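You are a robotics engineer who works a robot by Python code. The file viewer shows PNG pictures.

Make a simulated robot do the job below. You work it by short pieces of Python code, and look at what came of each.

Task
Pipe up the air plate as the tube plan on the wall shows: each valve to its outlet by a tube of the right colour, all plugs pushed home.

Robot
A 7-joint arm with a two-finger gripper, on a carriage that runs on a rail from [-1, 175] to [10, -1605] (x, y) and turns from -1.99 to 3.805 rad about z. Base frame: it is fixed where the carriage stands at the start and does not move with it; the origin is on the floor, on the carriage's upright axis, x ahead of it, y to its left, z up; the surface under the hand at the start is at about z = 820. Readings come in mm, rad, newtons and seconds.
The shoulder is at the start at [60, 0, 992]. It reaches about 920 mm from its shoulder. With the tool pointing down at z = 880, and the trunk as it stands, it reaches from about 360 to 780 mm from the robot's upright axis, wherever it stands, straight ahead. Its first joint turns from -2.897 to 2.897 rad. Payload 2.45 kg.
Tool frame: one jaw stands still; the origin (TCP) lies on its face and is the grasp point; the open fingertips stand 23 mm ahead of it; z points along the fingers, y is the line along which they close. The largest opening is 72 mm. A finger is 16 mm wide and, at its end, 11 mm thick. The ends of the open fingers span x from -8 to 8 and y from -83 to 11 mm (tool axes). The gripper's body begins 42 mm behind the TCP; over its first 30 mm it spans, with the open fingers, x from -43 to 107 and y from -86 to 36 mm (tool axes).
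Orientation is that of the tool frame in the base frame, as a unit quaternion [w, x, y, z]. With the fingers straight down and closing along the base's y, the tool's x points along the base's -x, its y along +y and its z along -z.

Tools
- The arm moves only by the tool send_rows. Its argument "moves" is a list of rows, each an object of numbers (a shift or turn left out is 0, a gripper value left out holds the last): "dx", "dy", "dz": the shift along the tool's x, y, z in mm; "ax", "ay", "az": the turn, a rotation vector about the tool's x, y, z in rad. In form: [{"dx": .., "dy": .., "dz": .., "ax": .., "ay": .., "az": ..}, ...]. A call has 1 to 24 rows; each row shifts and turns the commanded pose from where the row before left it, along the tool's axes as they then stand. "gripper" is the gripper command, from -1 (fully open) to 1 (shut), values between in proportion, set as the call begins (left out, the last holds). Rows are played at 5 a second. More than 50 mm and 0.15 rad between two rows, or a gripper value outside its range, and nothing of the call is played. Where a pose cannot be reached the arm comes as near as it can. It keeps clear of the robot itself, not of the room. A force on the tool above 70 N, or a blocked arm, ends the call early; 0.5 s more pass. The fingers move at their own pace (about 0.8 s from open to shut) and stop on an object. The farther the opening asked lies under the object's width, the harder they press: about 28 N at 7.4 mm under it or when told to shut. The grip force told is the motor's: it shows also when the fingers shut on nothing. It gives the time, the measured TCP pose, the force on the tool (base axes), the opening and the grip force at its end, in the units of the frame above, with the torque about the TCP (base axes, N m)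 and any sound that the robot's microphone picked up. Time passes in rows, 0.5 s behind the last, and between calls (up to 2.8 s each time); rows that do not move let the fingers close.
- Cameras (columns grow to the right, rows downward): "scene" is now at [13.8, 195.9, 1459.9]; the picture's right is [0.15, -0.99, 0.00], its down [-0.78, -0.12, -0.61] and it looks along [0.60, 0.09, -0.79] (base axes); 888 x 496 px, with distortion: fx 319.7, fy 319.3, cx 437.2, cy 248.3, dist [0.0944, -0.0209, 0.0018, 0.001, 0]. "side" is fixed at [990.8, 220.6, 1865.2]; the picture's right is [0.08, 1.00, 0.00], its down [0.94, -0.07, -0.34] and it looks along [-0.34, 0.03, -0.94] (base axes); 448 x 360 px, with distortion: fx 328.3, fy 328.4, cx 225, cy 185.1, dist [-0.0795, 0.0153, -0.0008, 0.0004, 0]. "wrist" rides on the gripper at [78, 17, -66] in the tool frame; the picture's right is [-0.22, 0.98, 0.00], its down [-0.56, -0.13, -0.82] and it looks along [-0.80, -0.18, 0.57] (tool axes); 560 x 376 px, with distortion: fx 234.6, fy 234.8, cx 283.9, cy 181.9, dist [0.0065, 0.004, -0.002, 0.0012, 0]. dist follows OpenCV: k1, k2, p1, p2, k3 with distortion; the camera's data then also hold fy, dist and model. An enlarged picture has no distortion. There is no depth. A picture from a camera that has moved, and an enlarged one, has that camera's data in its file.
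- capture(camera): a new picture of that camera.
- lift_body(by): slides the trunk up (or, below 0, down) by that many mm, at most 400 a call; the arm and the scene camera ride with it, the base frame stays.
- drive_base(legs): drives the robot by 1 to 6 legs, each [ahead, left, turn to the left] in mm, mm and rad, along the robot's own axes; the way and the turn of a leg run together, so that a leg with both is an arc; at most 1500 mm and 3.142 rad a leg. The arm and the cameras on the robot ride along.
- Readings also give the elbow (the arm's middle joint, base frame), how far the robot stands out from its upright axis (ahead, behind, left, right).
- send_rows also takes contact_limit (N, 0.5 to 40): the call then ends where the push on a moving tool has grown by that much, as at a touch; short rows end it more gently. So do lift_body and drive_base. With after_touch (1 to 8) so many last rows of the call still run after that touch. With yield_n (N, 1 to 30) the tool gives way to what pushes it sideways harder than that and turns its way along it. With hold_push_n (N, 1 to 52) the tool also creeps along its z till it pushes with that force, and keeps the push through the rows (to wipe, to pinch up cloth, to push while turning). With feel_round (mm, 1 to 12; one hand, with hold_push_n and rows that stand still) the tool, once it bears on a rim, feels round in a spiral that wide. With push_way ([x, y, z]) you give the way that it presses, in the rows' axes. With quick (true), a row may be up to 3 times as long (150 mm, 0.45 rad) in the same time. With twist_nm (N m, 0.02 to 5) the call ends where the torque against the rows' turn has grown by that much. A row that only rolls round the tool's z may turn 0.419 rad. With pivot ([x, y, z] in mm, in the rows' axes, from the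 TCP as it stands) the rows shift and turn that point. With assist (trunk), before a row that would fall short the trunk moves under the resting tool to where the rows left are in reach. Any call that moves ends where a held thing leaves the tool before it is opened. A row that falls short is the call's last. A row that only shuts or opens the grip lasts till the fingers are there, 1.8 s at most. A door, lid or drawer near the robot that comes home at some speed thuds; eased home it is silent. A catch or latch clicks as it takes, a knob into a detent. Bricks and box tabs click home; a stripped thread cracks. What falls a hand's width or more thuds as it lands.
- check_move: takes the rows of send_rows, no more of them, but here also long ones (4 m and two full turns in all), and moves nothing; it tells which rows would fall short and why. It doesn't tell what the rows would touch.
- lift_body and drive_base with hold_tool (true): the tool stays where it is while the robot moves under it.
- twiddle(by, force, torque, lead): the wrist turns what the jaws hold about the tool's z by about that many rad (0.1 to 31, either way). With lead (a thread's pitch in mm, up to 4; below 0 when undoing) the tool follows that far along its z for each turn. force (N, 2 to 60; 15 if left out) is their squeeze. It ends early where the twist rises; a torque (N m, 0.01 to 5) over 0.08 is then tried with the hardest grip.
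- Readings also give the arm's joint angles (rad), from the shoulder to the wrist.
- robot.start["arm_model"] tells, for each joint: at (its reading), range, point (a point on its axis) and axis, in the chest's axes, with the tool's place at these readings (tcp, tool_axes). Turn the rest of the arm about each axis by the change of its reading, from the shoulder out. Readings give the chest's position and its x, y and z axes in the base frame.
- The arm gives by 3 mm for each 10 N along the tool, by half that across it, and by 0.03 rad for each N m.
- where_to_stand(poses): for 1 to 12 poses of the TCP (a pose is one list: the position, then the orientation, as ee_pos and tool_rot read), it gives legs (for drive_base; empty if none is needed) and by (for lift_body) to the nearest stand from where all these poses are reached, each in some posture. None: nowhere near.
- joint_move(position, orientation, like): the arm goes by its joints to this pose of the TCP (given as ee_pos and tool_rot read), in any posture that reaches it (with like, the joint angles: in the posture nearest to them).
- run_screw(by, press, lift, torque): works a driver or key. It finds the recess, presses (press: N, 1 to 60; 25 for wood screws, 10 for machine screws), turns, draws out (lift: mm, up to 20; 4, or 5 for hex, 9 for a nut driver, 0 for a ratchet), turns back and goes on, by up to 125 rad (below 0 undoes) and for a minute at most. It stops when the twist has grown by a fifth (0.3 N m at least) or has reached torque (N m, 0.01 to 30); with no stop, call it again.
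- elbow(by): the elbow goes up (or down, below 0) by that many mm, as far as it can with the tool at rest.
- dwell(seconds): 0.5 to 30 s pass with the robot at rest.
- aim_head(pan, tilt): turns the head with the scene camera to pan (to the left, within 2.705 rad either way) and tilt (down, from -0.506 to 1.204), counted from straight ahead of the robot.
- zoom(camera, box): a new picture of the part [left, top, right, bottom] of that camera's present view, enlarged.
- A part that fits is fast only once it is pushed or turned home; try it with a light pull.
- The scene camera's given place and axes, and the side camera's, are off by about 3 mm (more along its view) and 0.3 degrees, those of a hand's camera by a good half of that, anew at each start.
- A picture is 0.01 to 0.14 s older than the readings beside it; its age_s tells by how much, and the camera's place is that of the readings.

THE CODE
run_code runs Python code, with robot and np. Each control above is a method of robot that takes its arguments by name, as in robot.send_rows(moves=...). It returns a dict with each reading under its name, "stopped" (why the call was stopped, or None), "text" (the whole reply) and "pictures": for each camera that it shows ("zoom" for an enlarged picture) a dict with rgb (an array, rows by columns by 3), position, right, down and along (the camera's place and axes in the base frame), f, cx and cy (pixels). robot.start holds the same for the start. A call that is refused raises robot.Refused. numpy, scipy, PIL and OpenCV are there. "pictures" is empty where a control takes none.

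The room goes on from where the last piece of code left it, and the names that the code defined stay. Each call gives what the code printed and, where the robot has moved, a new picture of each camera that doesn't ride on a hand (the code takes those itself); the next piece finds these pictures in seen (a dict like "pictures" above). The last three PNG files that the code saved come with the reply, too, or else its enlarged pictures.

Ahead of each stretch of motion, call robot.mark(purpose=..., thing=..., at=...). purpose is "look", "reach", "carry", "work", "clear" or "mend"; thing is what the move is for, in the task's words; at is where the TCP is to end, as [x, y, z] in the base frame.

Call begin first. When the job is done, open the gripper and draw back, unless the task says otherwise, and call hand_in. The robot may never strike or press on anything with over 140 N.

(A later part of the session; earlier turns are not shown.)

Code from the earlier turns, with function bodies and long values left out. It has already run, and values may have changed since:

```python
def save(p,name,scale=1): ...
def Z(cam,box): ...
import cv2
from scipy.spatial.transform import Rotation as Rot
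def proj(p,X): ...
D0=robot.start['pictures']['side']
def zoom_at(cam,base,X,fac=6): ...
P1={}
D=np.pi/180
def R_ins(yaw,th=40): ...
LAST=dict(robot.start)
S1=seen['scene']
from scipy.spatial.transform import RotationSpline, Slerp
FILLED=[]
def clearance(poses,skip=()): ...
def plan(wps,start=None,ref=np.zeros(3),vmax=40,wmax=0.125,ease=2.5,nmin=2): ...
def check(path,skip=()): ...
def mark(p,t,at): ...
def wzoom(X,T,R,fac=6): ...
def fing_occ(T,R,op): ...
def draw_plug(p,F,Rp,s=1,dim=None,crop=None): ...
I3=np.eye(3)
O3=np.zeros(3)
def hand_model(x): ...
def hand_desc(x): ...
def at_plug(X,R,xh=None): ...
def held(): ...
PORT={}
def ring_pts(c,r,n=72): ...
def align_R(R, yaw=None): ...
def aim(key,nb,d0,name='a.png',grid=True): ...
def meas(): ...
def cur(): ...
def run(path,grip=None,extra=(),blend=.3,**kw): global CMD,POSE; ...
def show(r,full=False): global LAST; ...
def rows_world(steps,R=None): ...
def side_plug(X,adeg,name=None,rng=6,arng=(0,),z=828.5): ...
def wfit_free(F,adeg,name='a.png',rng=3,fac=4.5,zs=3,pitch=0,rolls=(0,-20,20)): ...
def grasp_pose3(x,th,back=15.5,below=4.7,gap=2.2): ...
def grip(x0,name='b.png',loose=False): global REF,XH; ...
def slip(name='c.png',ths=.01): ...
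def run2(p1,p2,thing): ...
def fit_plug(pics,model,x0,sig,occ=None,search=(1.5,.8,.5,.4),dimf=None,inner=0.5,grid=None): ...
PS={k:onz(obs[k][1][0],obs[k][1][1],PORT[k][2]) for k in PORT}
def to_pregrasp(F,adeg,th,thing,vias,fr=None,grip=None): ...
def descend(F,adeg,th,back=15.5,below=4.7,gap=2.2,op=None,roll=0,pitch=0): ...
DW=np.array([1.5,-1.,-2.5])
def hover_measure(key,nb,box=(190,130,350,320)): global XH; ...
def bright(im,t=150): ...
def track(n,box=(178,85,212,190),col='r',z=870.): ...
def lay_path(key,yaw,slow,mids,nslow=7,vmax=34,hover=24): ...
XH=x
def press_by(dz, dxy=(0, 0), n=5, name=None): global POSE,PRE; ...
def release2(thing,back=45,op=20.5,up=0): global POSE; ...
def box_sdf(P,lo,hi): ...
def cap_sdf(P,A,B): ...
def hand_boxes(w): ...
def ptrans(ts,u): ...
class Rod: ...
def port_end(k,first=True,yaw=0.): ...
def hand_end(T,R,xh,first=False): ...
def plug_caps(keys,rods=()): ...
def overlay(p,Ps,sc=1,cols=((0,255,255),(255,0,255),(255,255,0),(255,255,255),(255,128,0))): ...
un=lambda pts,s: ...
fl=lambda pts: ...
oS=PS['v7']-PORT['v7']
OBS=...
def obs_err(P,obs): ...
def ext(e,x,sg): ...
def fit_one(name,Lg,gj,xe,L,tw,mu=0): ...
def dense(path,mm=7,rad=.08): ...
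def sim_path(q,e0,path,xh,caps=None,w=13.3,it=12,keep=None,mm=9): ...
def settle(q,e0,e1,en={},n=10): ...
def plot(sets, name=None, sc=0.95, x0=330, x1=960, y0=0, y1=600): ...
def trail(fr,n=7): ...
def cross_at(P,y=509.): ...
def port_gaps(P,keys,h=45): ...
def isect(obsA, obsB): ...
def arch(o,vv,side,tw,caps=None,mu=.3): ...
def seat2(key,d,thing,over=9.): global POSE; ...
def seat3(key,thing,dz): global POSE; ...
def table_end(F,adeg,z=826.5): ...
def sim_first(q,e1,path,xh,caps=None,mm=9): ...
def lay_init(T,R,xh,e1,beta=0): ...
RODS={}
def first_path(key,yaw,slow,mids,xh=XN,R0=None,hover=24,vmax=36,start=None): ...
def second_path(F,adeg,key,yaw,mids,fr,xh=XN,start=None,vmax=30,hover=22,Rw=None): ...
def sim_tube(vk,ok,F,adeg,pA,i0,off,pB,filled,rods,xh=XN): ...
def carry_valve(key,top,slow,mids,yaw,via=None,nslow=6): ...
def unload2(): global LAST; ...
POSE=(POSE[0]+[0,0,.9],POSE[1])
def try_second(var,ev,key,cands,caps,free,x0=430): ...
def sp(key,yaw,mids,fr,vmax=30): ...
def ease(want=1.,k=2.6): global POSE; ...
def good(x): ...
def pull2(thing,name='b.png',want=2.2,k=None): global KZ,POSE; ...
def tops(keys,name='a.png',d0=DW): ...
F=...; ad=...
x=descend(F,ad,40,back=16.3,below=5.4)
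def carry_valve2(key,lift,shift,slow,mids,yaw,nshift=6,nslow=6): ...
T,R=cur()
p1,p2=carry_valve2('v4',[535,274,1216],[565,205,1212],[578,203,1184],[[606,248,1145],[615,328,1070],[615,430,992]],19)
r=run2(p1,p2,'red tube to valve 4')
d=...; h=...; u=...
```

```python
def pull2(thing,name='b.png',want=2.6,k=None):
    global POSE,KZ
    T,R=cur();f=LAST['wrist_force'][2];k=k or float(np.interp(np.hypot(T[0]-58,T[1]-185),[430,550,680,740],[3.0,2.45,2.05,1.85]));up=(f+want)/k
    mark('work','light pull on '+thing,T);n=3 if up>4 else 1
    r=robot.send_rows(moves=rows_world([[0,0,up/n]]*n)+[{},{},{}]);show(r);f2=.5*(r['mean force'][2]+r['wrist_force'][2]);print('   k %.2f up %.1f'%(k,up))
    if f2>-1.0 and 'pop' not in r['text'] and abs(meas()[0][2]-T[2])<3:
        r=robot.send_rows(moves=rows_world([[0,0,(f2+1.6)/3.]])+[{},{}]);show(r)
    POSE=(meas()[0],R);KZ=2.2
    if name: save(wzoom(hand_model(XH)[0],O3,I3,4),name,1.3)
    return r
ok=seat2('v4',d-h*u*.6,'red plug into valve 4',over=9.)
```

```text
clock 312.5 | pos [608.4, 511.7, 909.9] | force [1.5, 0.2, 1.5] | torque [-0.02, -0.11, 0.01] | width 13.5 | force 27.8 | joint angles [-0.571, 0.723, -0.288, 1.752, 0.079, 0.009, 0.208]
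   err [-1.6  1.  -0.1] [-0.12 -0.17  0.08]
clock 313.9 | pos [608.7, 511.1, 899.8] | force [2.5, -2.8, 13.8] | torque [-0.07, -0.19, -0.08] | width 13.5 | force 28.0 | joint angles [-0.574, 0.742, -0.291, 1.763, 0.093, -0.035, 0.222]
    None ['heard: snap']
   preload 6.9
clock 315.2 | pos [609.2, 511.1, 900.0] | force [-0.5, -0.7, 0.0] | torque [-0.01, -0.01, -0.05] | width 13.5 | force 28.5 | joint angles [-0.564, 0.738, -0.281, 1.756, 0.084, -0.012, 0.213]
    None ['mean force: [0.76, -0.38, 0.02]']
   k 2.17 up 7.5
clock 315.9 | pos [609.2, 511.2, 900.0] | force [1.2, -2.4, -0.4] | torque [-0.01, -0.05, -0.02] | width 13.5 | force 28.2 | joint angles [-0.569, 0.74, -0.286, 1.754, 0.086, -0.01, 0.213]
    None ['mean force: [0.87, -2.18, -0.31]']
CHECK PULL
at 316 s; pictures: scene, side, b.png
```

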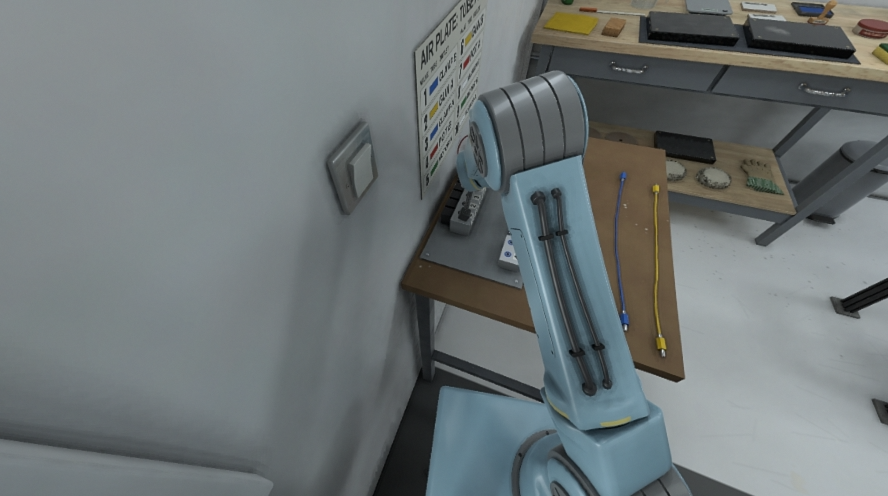

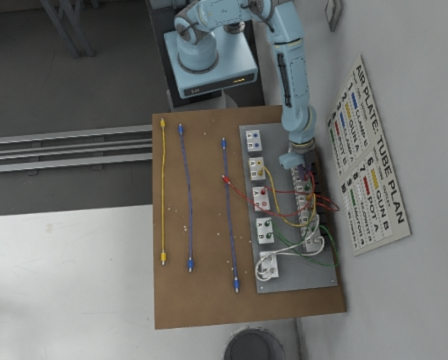

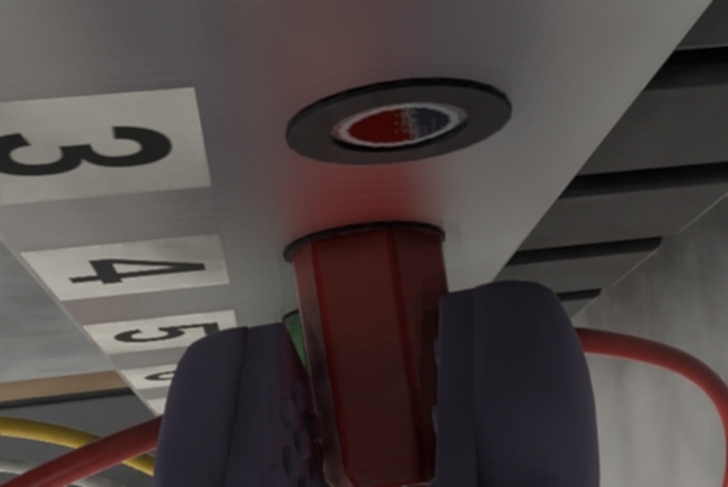

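```python
r=robot.send_rows(moves=rows_world([[0,0,.9]])+[{},{}]);show(r)
save(wzoom(hand_model(XH)[0],O3,I3,4),'a.png',1.1)
if -5<r['mean force'][2]<-1.1 and 'pop' not in r['text']:
    r=release2('red plug in valve 4');tops(['v4','v5'],'a.png')
    Fl,al=side_plug([588,249],218,'b.png',rng=9,arng=(-12,-6,0,6,12),z=831)
    PR=Z('side',[205,145,335,255]);save(PR,'c.png',2.2)
    for th in (42,46,50):
        Tg,Rg=grasp_pose3(np.r_[Fl,al*D,0,0],th,16,5.4,2);print(th,clearance([(Tg,Rg)]))
```

```text
clock 316.6 | pos [609.2, 511.2, 900.0] | force [2.5, -1.9, -2.1] | torque [-0.03, -0.09, -0.04] | width 13.5 | force 28.1 | joint angles [-0.571, 0.74, -0.288, 1.756, 0.086, -0.012, 0.215]
    None ['mean force: [2.79, -1.93, -2.4]']
clock 318.1 | pos [581.1, 504.1, 934.0] | force [0.1, -0.4, -1.7] | torque [0.0, -0.01, -0.03] | width 20.6 | force 0.1 | joint angles [-0.618, 0.635, -0.319, 1.845, 0.084, 0.009, 0.211]
   err [ 0.   0.2 -0.4] [ 0.27  0.19 -0.15]
  side plug [585.5 248.3 831. ] 217.3 (0.291, 78)
42 {'fing': (3.6, 'table'), 'fing_p': (66.0, 'rA'), 'body': (4.0, 'rblk'), 'body_p': (11.5, 'rA'), 'cam': (95.5, 'yblk'), 'cam_p': (77.6, 'yB')}
46 {'fing': (3.6, 'table'), 'fing_p': (66.9, 'yB'), 'body': (8.7, 'rblk'), 'body_p': (16.6, 'rA'), 'cam': (98.7, 'yblk'), 'cam_p': (82.6, 'yB')}
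50 {'fing': (3.6, 'table'), 'fing_p': (67.7, 'yB'), 'body': (13.1, 'rblk'), 'body_p': (21.1, 'rA'), 'cam': (101.4, 'yblk'), 'cam_p': (87.9, 'yB')}
at 318 s; pictures: scene, side, a.png, b.png, c.png
```

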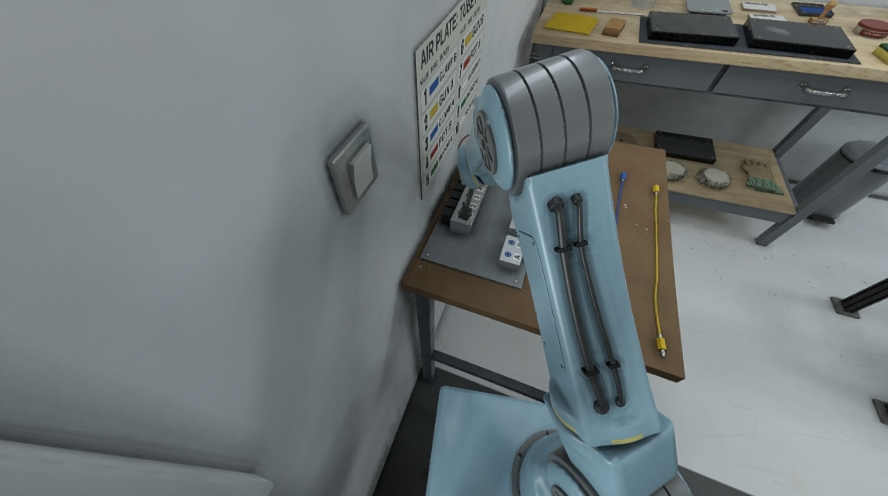

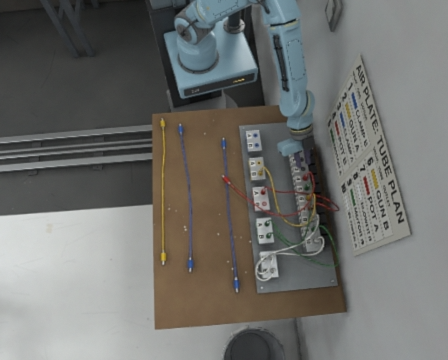

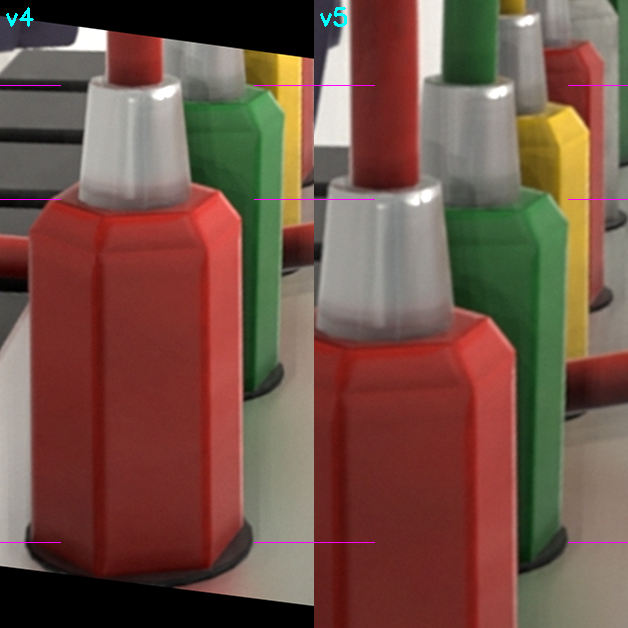

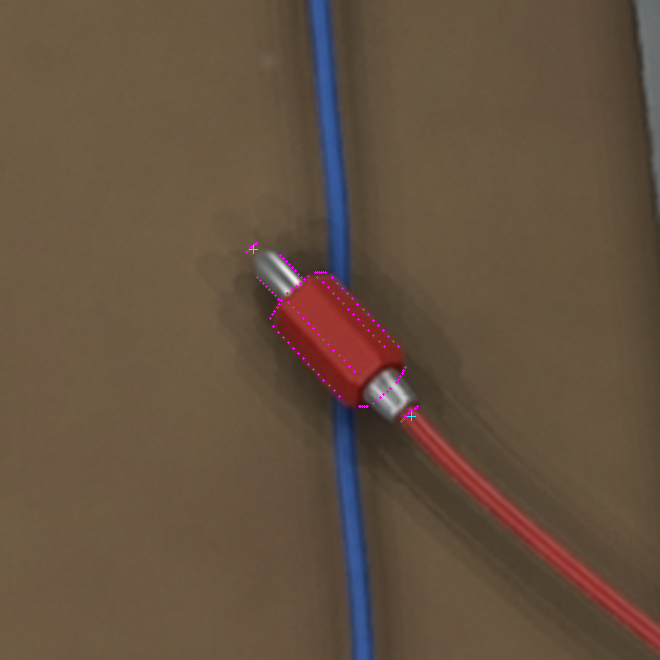

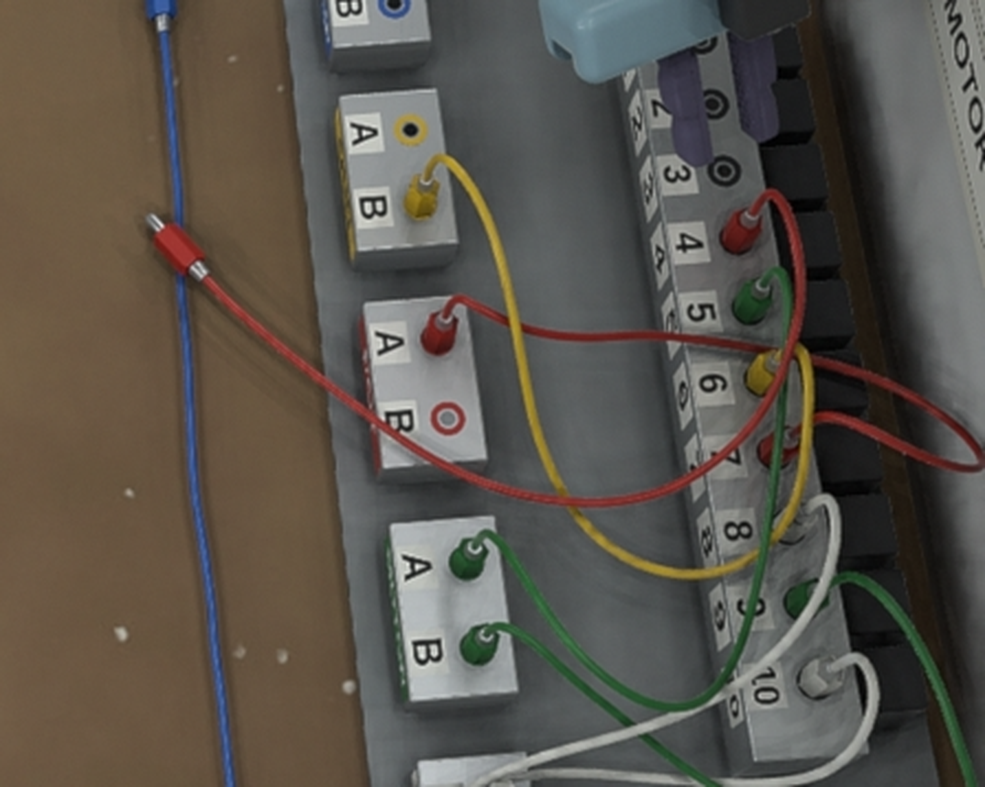

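```python
Fl=np.array([586.,248.5,827.5]);al=217.
r=to_pregrasp(Fl,al,53,'loose plug of the red tube',[[555,445,1000],[595,305,960]],fr=[.2,.8])
if not r['stopped']:
    xl=wfit_free(Fl,al,zs=3,rng=4,pitch=-13,rolls=(0,-15,15,30))
```

```text
rows 15 clear {'fing': (28.8, 'table'), 'fing_p': (21.2, 'v4'), 'body': (24.8, 'rblk'), 'body_p': (28.0, 'rA'), 'cam': (48.0, 'manif'), 'cam_p': (99.3, 'yB')} | every row is in reach
clock 321.2 | pos [612.3, 279.0, 873.6] | force [0.7, -0.1, 0.1] | torque [0.0, -0.01, -0.05] | width 20.6 | force 0.1 | joint angles [-0.145, 1.049, -0.229, 1.11, -0.702, 1.923, -1.073]
   err [ 0.8 -0.4  1.6] [0.02 0.07 0.27]
  wrist plug [586.5 249.1 827.4] [213.6 -11.4 -18.1] (0.049, 86)
  wrist plug [586.6 249.1 827.5] [213.6 -11.4 -18.1] (0.049, 86)
  wrist plug [586.4 249.4 827.5] [213.2 -11.8  38.6] (0.05, 101)
  wrist plug [586.4 249.4 827.6] [213.2 -11.8  38.6] (0.047, 100)
at 321 s; pictures: scene, side, a.png
```

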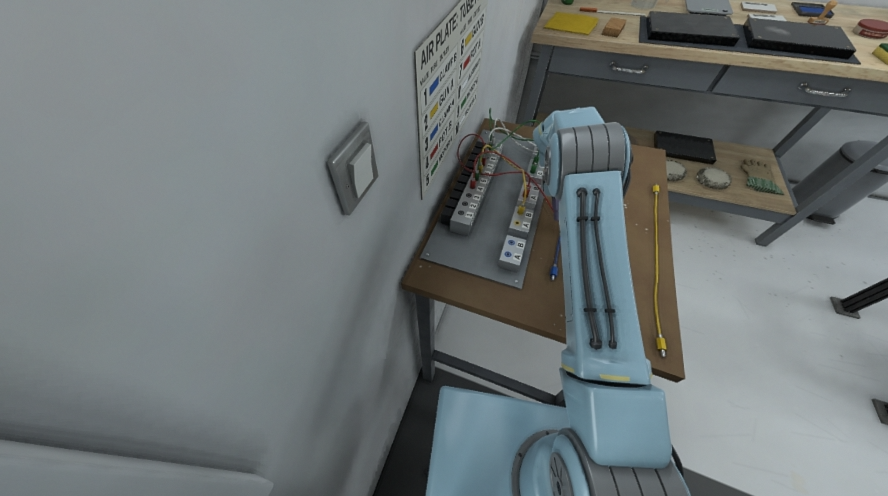

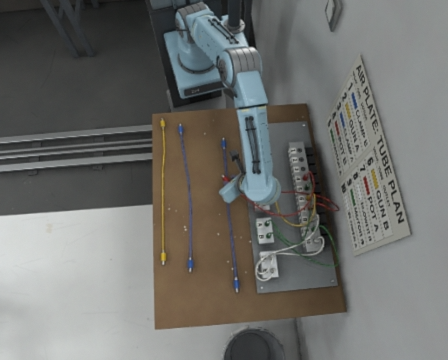

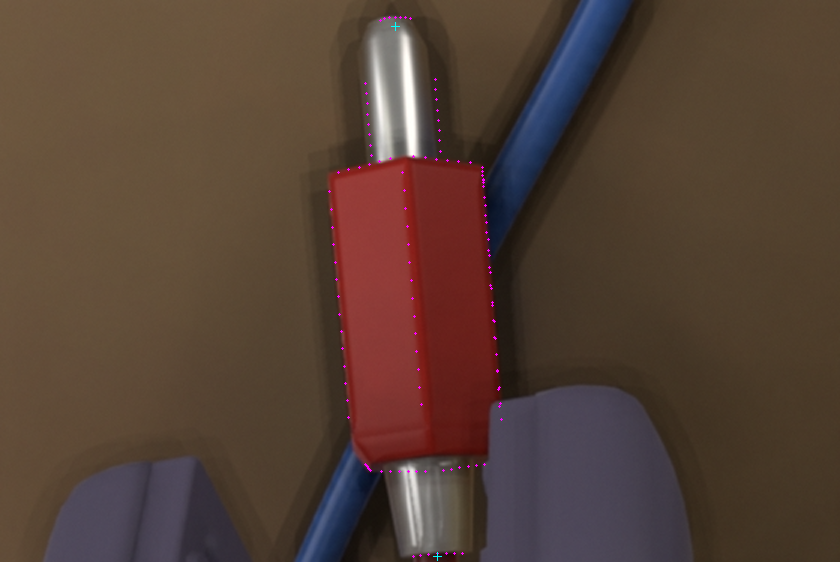

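```python
x=descend(np.array([586.5,249.2,827.6]),213.6,41,back=16.3,below=5.3,gap=2.0,roll=-20,pitch=-11.6)
if good(x): grip(x,loose=True)
```

```text
clock 322.8 | pos [601.8, 270.1, 848.3] | force [0.5, 0.2, 0.0] | torque [-0.02, -0.02, 0.0] | width 20.6 | force 0.0 | joint angles [-0.133, 1.063, -0.227, 1.168, -0.644, 1.852, -0.986]
   err [ 0.  -0.7 -0.5] [-0.23  0.04 -0.16]
  between back 15.46 below 5.13 y -9.26 th 41.34 side -0.38 roll -20.4 (0.053, 87)
clock 323.6 | pos [601.8, 270.0, 848.4] | force [0.3, -0.3, 0.3] | torque [0.03, 0.0, -0.01] | width 13.1 | force 28.2 | joint angles [-0.133, 1.063, -0.227, 1.168, -0.644, 1.852, -0.986]
    None ['mean force: [0.0, 0.23, 0.16]']
  gripped back 15.51 below 5.26 y -6.71 th 41.99 side 0.22 roll -17.4 (0.043, 72)
  gripped back 15.58 below 5.18 y -6.61 th 42.07 side -0.09 roll 12.4 (0.033, 58)
  gripped back 15.46 below 5.30 y -6.78 th 41.90 side 0.52 roll 42.2 (0.028, 65)
  gripped back 15.51 below 5.26 y -6.72 th 42.01 side 0.25 roll -17.2 (0.044, 72)
at 324 s; pictures: scene, side, a.png, b.png
```

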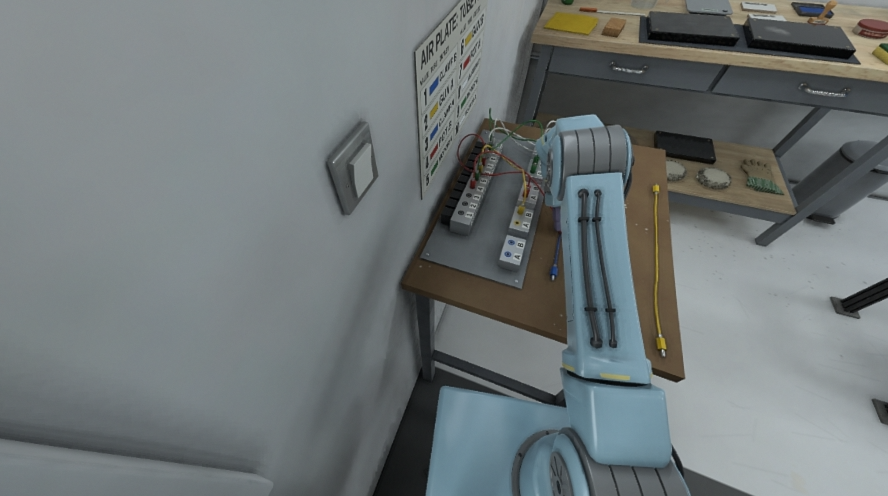

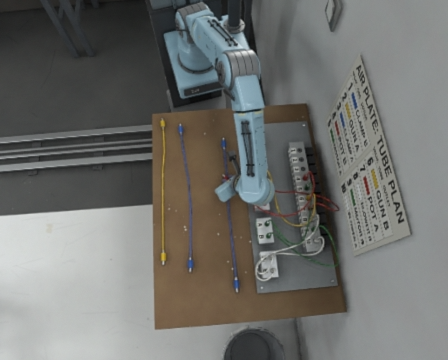

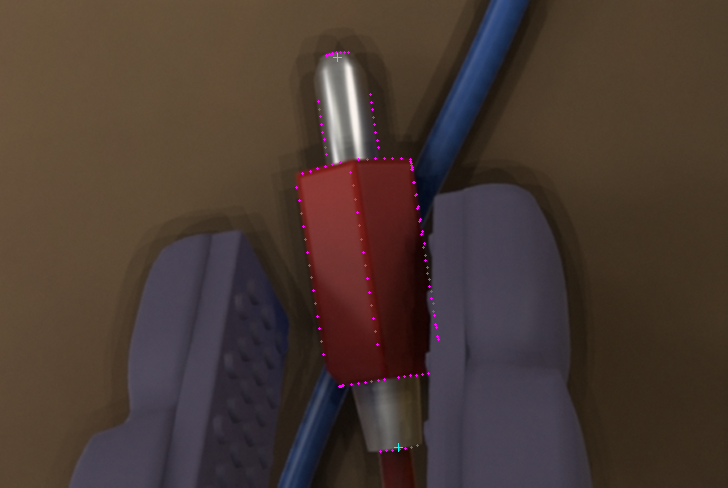

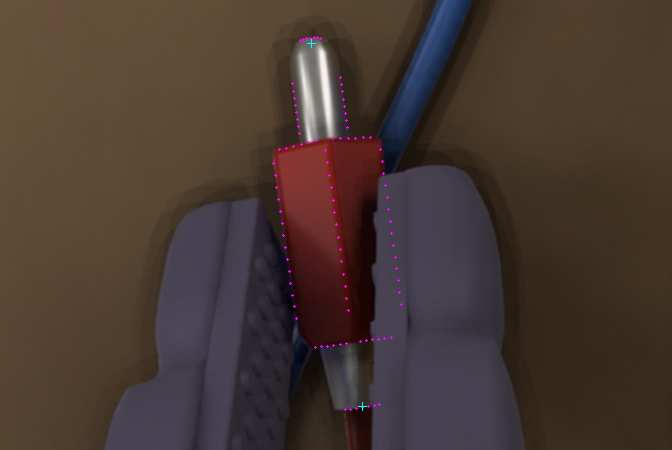

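```python
XH[5]-=60*D
OBS['r4']=[(PR,un([(207,280),(260,330),(330,385),(400,440),(480,482),(570,501),(660,493),(730,455),(775,400),(797,330),(798,260),(785,205),(772,193)],2.2),oS)]
e4=port_end('v4',True,0);T,R=cur();eh,hc=hand_end(T-DW,R,XH);caps=plug_caps(FILLED,list(RODS.values()))
rini=[e4[0],e4[0]+[10,2,35],[680,515,960],[735,480,930],[750,420,890],[715,355,862],[660,305,845],eh[0]];var=[]
for gj,tws in ((2,(-130,-80,-30)),(5,(-70,-35,0)),(12,(-40,-15,10))):
    qs=[settle(Rod(rini,tw*D,gj=gj,mu=.5),e4,eh,dict(caps=caps),n=6) for tw in tws];es=[np.sqrt((obs_err(q.P,OBS['r4'])**2).mean()) for q in qs];print(gj,np.round(es,1));var.append(qs[int(np.argmin(es))])
cands=[sp('rB',yw,[[635,272,905],[690,335,905]],[.6,.98]) for yw in (70,85)]
for p in cands: print(len(p),clearance(p[2:]),clearance([at_plug(PORT['rB']+DW,p[-1][1])]))
try_second(var,e4,'rB',cands,caps,[k for k in PORT if k not in FILLED+['rB']],x0=480)
```

```text
2 [4.5 4.5 5.2]
5 [4.6 4.5 5.8]
12 [5.9 4.1 6.7]
17 {'fing': (23.9, 'rblk'), 'fing_p': (13.0, 'rA'), 'body': (33.2, 'rblk'), 'body_p': (39.0, 'rA'), 'cam': (63.4, 'table'), 'cam_p': (92.7, 'yB')} {'fing': (1.9, 'rblk'), 'fing_p': (12.0, 'rA'), 'body': (44.6, 'rblk'), 'body_p': (27.1, 'rA'), 'cam': (41.4, 'table'), 'cam_p': (92.4, 'yB')}
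18 {'fing': (23.9, 'rblk'), 'fing_p': (14.6, 'rA'), 'body': (32.5, 'rblk'), 'body_p': (38.2, 'rA'), 'cam': (63.4, 'table'), 'cam_p': (104.6, 'rA')} {'fing': (1.9, 'rblk'), 'fing_p': (14.1, 'rA'), 'body': (48.8, 'rblk'), 'body_p': (33.8, 'rA'), 'cam': (41.4, 'table'), 'cam_p': (104.2, 'rA')}
[(120, {}), (12, {}), (-1, {})]
[(111, {}), (28, {}), (1, {})]
at 324 s; pictures: a.png
```

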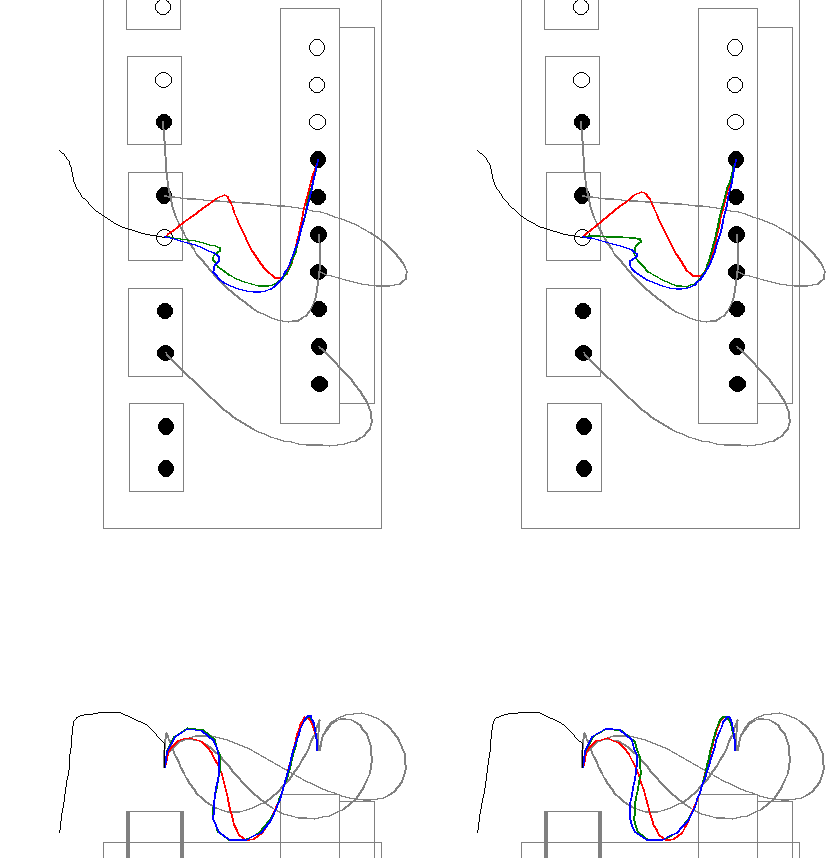

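```python
path=sp('rB',72,[[637,274,905],[690,335,906]],[.6,.98]);path.append(path[-1]);check(path)
mark('carry','red tube to POT B',path[-1][0]);r=run(path)
if not r['stopped']:
    d,u,v,sc,h,l=hover_measure('rB',[],box=(200,130,350,280))
```

```text
rows 18 clear {'fing': (5.6, 'table'), 'fing_p': (13.2, 'rA'), 'body': (18.2, 'rblk'), 'body_p': (28.2, 'rA'), 'cam': (63.4, 'table'), 'cam_p': (90.0, 'yB')} | every row is in reach
clock 327.6 | pos [685.9, 355.8, 903.3] | force [-0.3, -0.1, -0.9] | torque [0.01, 0.04, 0.02] | width 13.1 | force 27.5 | joint angles [0.424, 0.911, 0.538, 1.477, 0.302, 0.66, -1.73]
   err [ 0.1  0.3 -0.5] [-0.05 -0.04 -0.08]
  now back 15.18 below 5.36 y -7.37 th 41.59 side 0.67 roll -13.2 (0.084, 35)
  d [ 1.41  0.32 -2.1 ] (0.72, [0.89]) F-port [ 0.42 -1.35 21.57] axis [ 0.     0.002 -1.   ]
  overhead: along -4.65 lateral 0.06 (shift -3.50 0.90) score 5
at 328 s; pictures: scene, side, a.png, c.png, b.png
```

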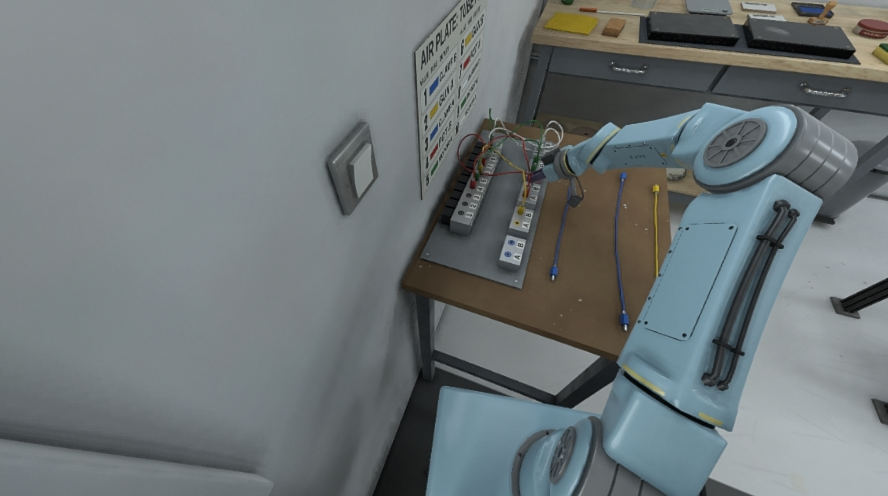

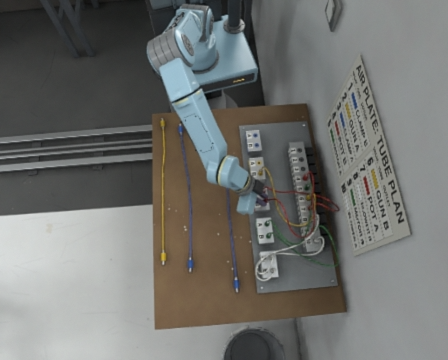

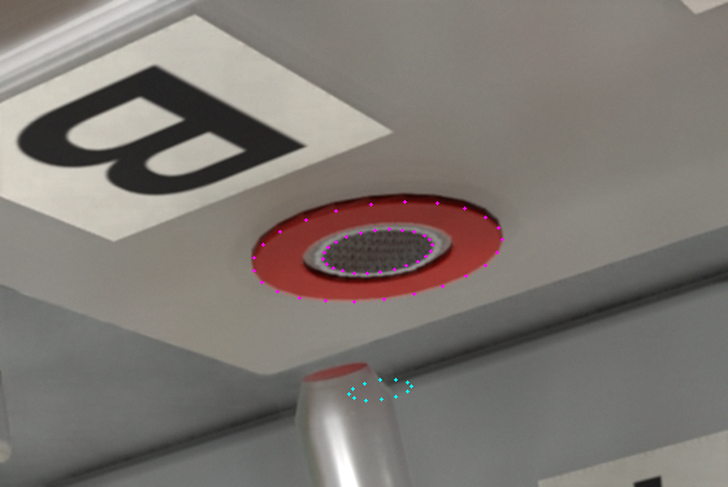

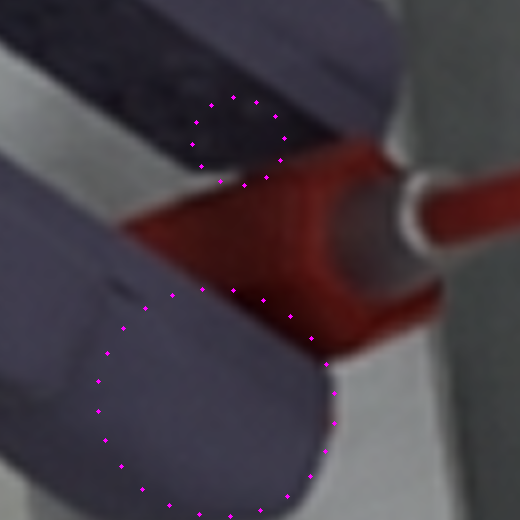

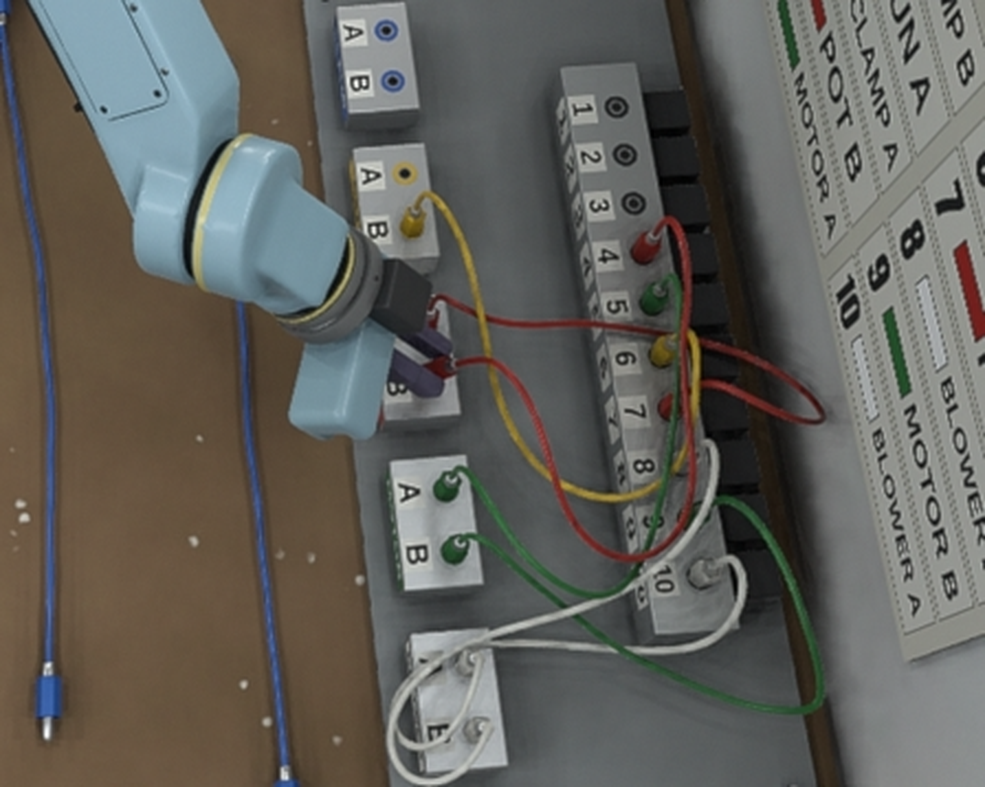

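```python
pz=wzoom(np.array([2,-7,22.]),O3,I3,3.0);oc=fing_occ(O3,I3,LAST['gripper_width']);res=[]
XHp=np.array([*XH]);F0_,Rp0=hand_model(XHp);piv=F0_-Rp0[:,2]*13
for th in (58,66,74,82):
    a_=np.array([np.sin(th*D),0,np.cos(th*D)])
    for ro in (-20,-30,0):
        x0=np.r_[piv+a_*13,th*D,0,ro*D]
        x,q=fit_plug([pz],hand_model,x0,[3,.8,3,.15,.04,.3],occ=oc,grid=[(0,np.arange(-4,4.1,1)),(2,np.arange(-4,4.1,1))],search=(1.5,1,.7,.5,.4));res.append((q[0]/q[1]**2,x,q))
res.sort(key=lambda a:a[0])
for s_,x,q in res[:5]: print(hand_desc(x),x[:3].round(1),q)
p2_=dict(pz);p2_['rgb']=bright(pz['rgb'],130);save(draw_plug(p2_,*hand_model(res[0][1]),s=1.7),'a.png');save(p2_,'b.png',1.7)
T,R=cur();save(zoom_at('scene',S1,T+R@np.array([0,-7,22.])),'c.png',1.3)
```

```text
back 17.89 below 2.01 y -7.26 th 67.27 side -0.38 roll -11.9 [ 9.2 -7.3 28. ] (0.043, 76)
back 18.31 below 2.41 y -6.95 th 71.84 side 0.35 roll -12.6 [10.2 -6.9 26.4] (0.05, 81)
back 18.32 below 2.42 y -6.93 th 71.84 side 0.30 roll -12.7 [10.2 -6.9 26.4] (0.052, 81)
back 18.33 below 2.42 y -6.93 th 71.90 side 0.32 roll -12.7 [10.2 -6.9 26.4] (0.053, 81)
back 18.27 below 2.42 y -6.94 th 71.60 side 0.27 roll -12.7 [10.1 -6.9 26.5] (0.058, 82)
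at 328 s; pictures: a.png, b.png, c.png
```

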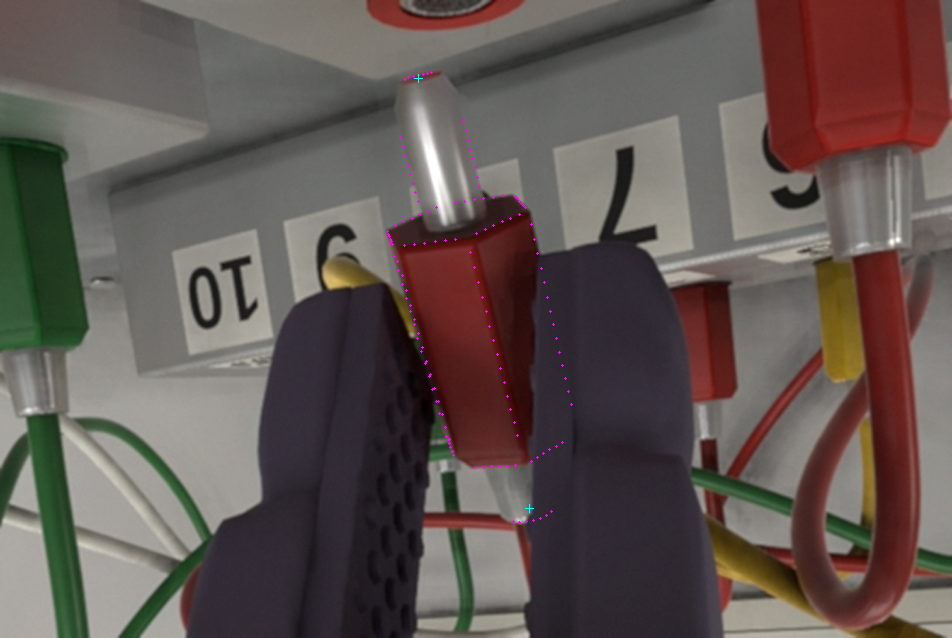

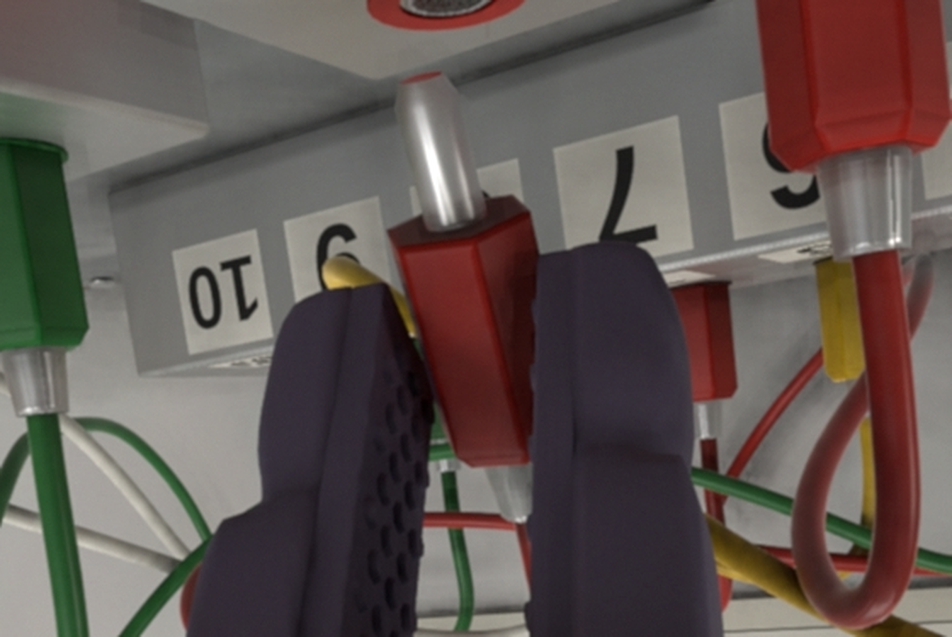

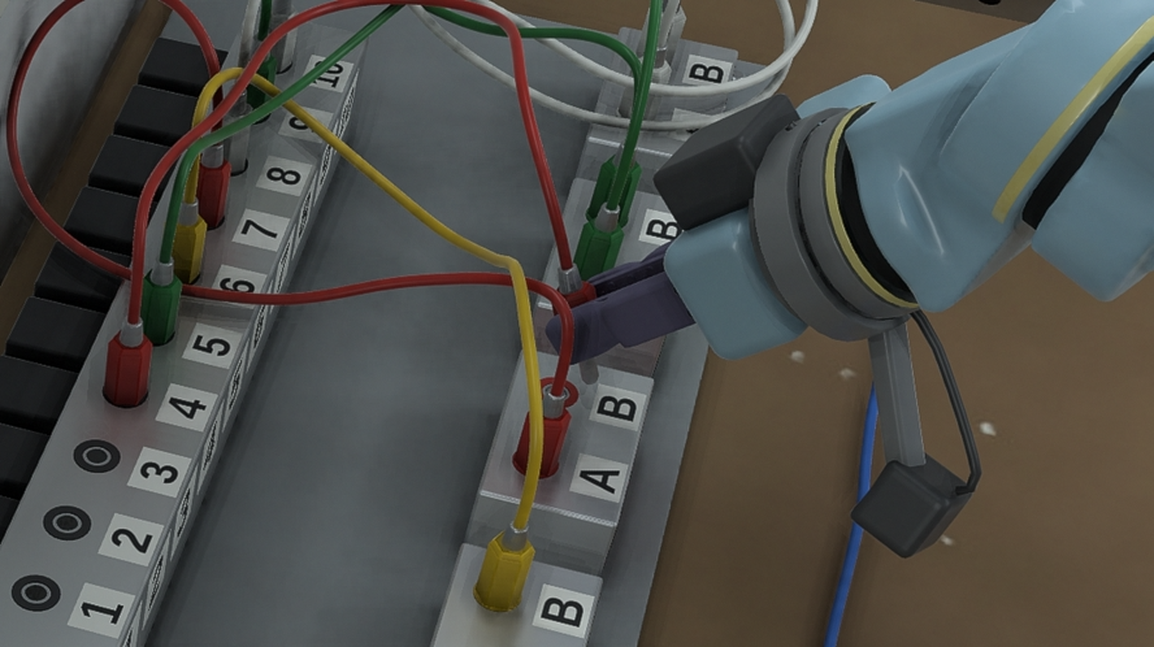

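```python
T,R=cur();XH=res[1][1].copy()
def shifted(p,off):
    q=dict(p);q['position']=p['position']+off;return q
def rel_pics(key,d):
    # pictures with their cameras moved into the arm's frame, by way of this port
    T,R=cur();c=held()[0]
    a=shifted(zoom_at('scene',S1,c),PORT[key]+d-P1[key]);b=shifted(zoom_at('side',D0,c),PORT[key]+d-PS[key])
    return wzoom(c,T,R,3.0),a,b
def draw_rel(pics,key,d,name='a.png'):
    T,R=cur();F,Rp=hand_model(XH);ims=[]
    for p,s,w in zip(pics,(1.2,4,7),(560,560,560)):
        im=cv2.resize(bright(p['rgb'],150),None,fx=s,fy=s,interpolation=cv2.INTER_CUBIC)
        for zz,rr in ((13,1.95),(11.2,3),(0,3),(-32,2.95)):
            for u_ in (proj(p,ring_pts(O3,rr,12)[0]@(R@Rp).T+T+R@(F+Rp[:,2]*zz))+.5)*s-.5: cv2.circle(im,(int(u_[0]),int(u_[1])),1,(0,255,255),-1)
        for rr in (3.5,8):
            for u_ in (proj(p,ring_pts(PORT[key]+d,rr,24)[0])+.5)*s-.5: cv2.circle(im,(int(u_[0]),int(u_[1])),1,(255,0,255),-1)
        c=((proj(p,PORT[key]+d+[0,0,16])+.5)*s).astype(int);im=cv2.copyMakeBorder(im,w,w,w,w,cv2.BORDER_CONSTANT);ims.append(im[c[1]+w//2:c[1]+3*w//2,c[0]+w//2:c[0]+3*w//2])
    save(np.hstack(ims),name)
pics=rel_pics('rB',d);draw_rel(pics,'rB',d)
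Fw,a=held();print(hand_desc(XH),'tip-port',(Fw+a*13-PORT['rB']-d).round(2),a.round(3))
```

```text
back 18.31 below 2.41 y -6.95 th 71.84 side 0.35 roll -12.6 tip-port [ -3.49 -13.17  11.02] [-0.153 -0.476 -0.866]
at 328 s; pictures: a.png
```

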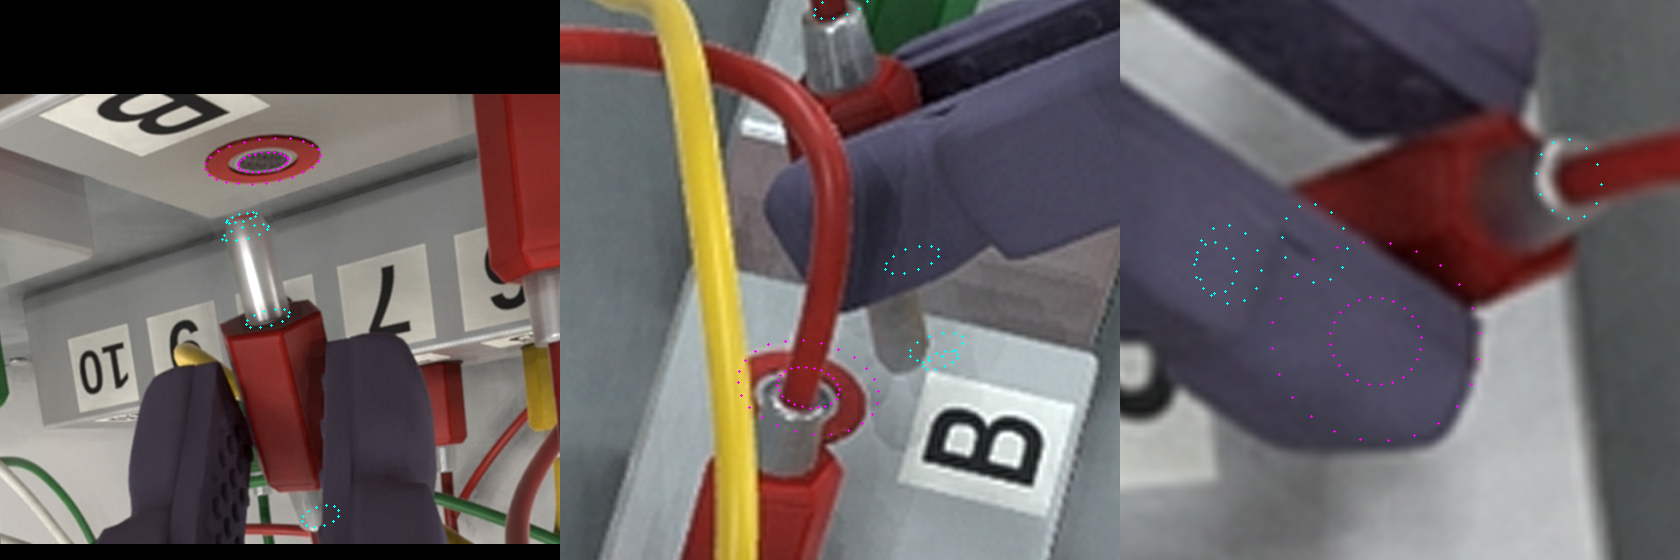

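```python
XH=res[0][1].copy()
sc_=pics[1];fix=(sc_['right']*11-sc_['down']*10)/8.25
pics=(pics[0],shifted(sc_,fix),pics[2]);draw_rel(pics,'rB',d)
Fw,a=held();print(hand_desc(XH),'tip-port',(Fw+a*13-PORT['rB']-d).round(2),a.round(3))
```

```text
back 17.89 below 2.01 y -7.26 th 67.27 side -0.38 roll -11.9 tip-port [ -2.03 -10.8    9.98] [-0.118 -0.413 -0.903]
at 328 s; pictures: a.png
```

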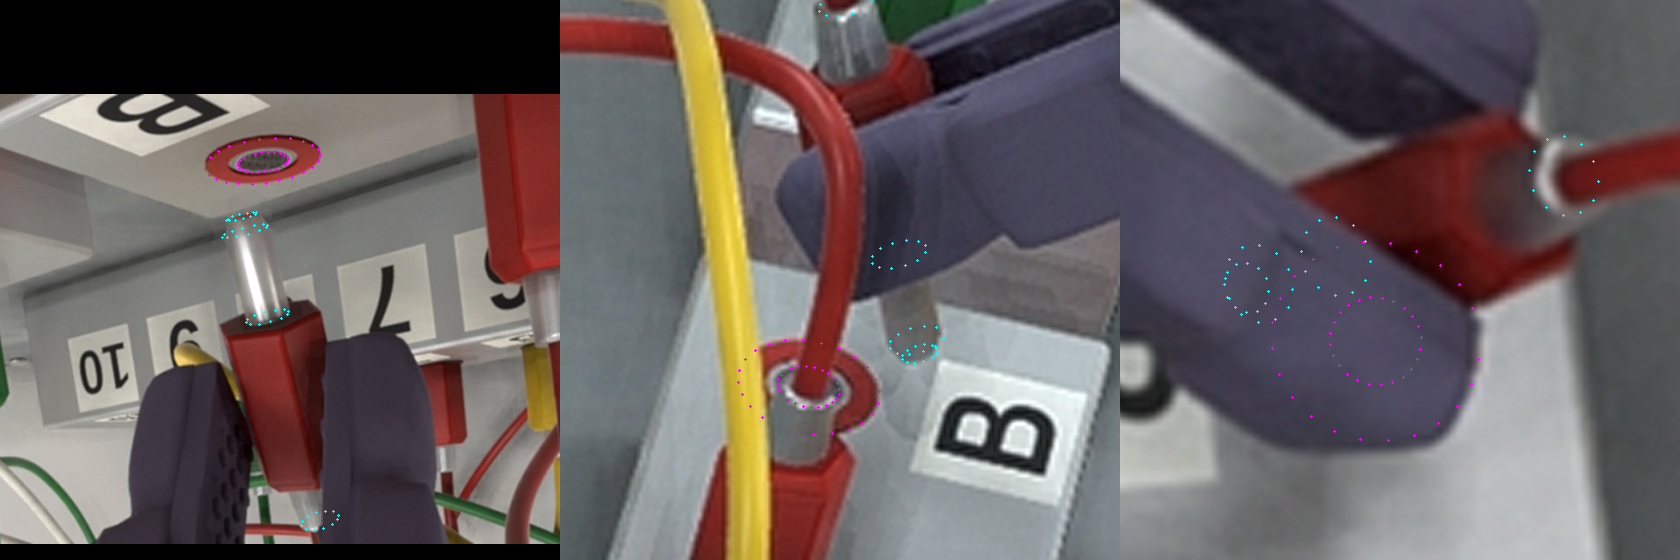

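```python
Rh=R_ins(72,53.5);Fh,Rp=hand_model(XH);a=Rh@Rp[:,2];Pp=PORT['rB']+d
tgt=at_plug(Pp-a*(13+3.5),Rh)
print(a.round(3),clearance([tgt,(tgt[0]+[0,0,-17],Rh)]))
path=plan([tgt],ref=Fh,vmax=8,wmax=.05,ease=1.5);path.append(path[-1]);check(path)
mark('mend','stand the red plug upright in POT B',tgt[0]);r=run(path,contact_limit=4)
x=slip('b.png',ths=.05)
```

```text
[-0.067 -0.228 -0.971] {'fing': (0.7, 'rblk'), 'fing_p': (11.4, 'rA'), 'body': (33.0, 'rblk'), 'body_p': (25.5, 'rA'), 'cam': (12.7, 'table'), 'cam_p': (86.5, 'rA')}
rows 7 clear {'fing': (17.7, 'rblk'), 'fing_p': (11.8, 'rA'), 'body': (49.4, 'rblk'), 'body_p': (35.7, 'rA'), 'cam': (29.7, 'table'), 'cam_p': (86.5, 'rA')} | every row is in reach
clock 329.4 | pos [686.6, 360.8, 895.6] | force [-0.7, 0.0, 0.0] | torque [0.03, 0.02, -0.03] | width 13.1 | force 28.1 | joint angles [0.585, 1.033, 0.764, 1.52, 0.417, 0.557, -1.897]
   err [0.5 1.  0.5] [ 0.1  -0.07  0.03]
  now back 17.78 below 1.79 y -7.49 th 67.53 side 0.39 roll -11.3 (0.028, 75)
at 329 s; pictures: scene, side, b.png
```

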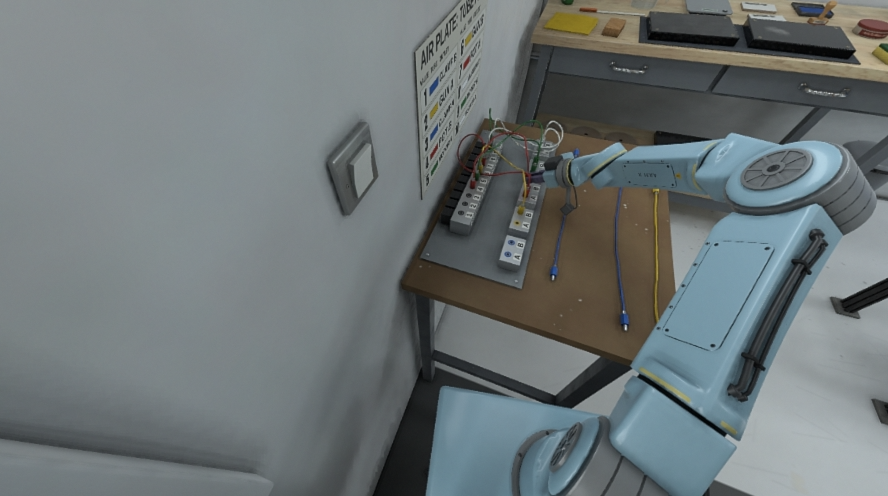

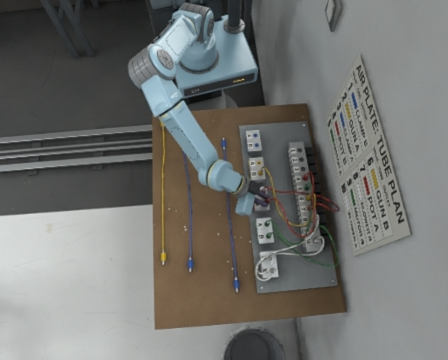

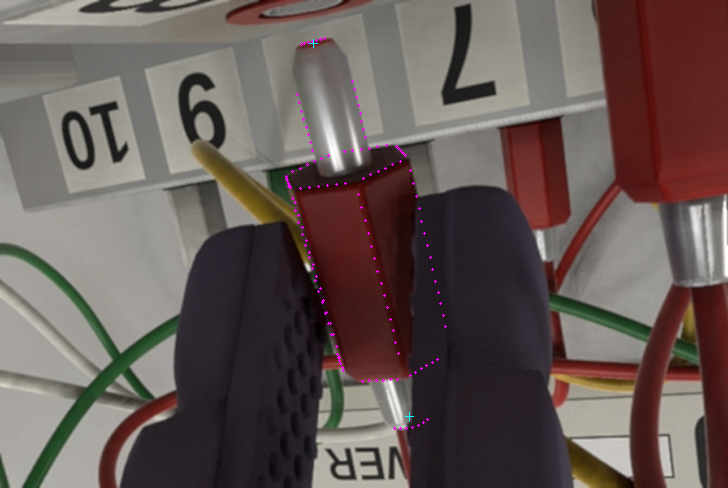

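```python
XH=(XH+x)/2
d2=aim('rB',[],d,name='b.png')
pics=rel_pics('rB',d);pics=(pics[0],shifted(pics[1],fix),pics[2]);draw_rel(pics,'rB',d)
Fw,a=held();print('tip-port',(Fw+a*13-PORT['rB']-d).round(2),a.round(3),d,d2)
```

```text
d [ 2.23  1.74 -1.96] (0.747, [0.87]) F-port [ 0.52  2.76 16.07] axis [-0.073 -0.227 -0.971]
tip-port [0.39 1.23 3.59] [-0.073 -0.227 -0.971] [ 1.41436089  0.319411   -2.1014284 ] [ 2.22870877  1.74341173 -1.95680054]
at 329 s; pictures: b.png, a.png
```

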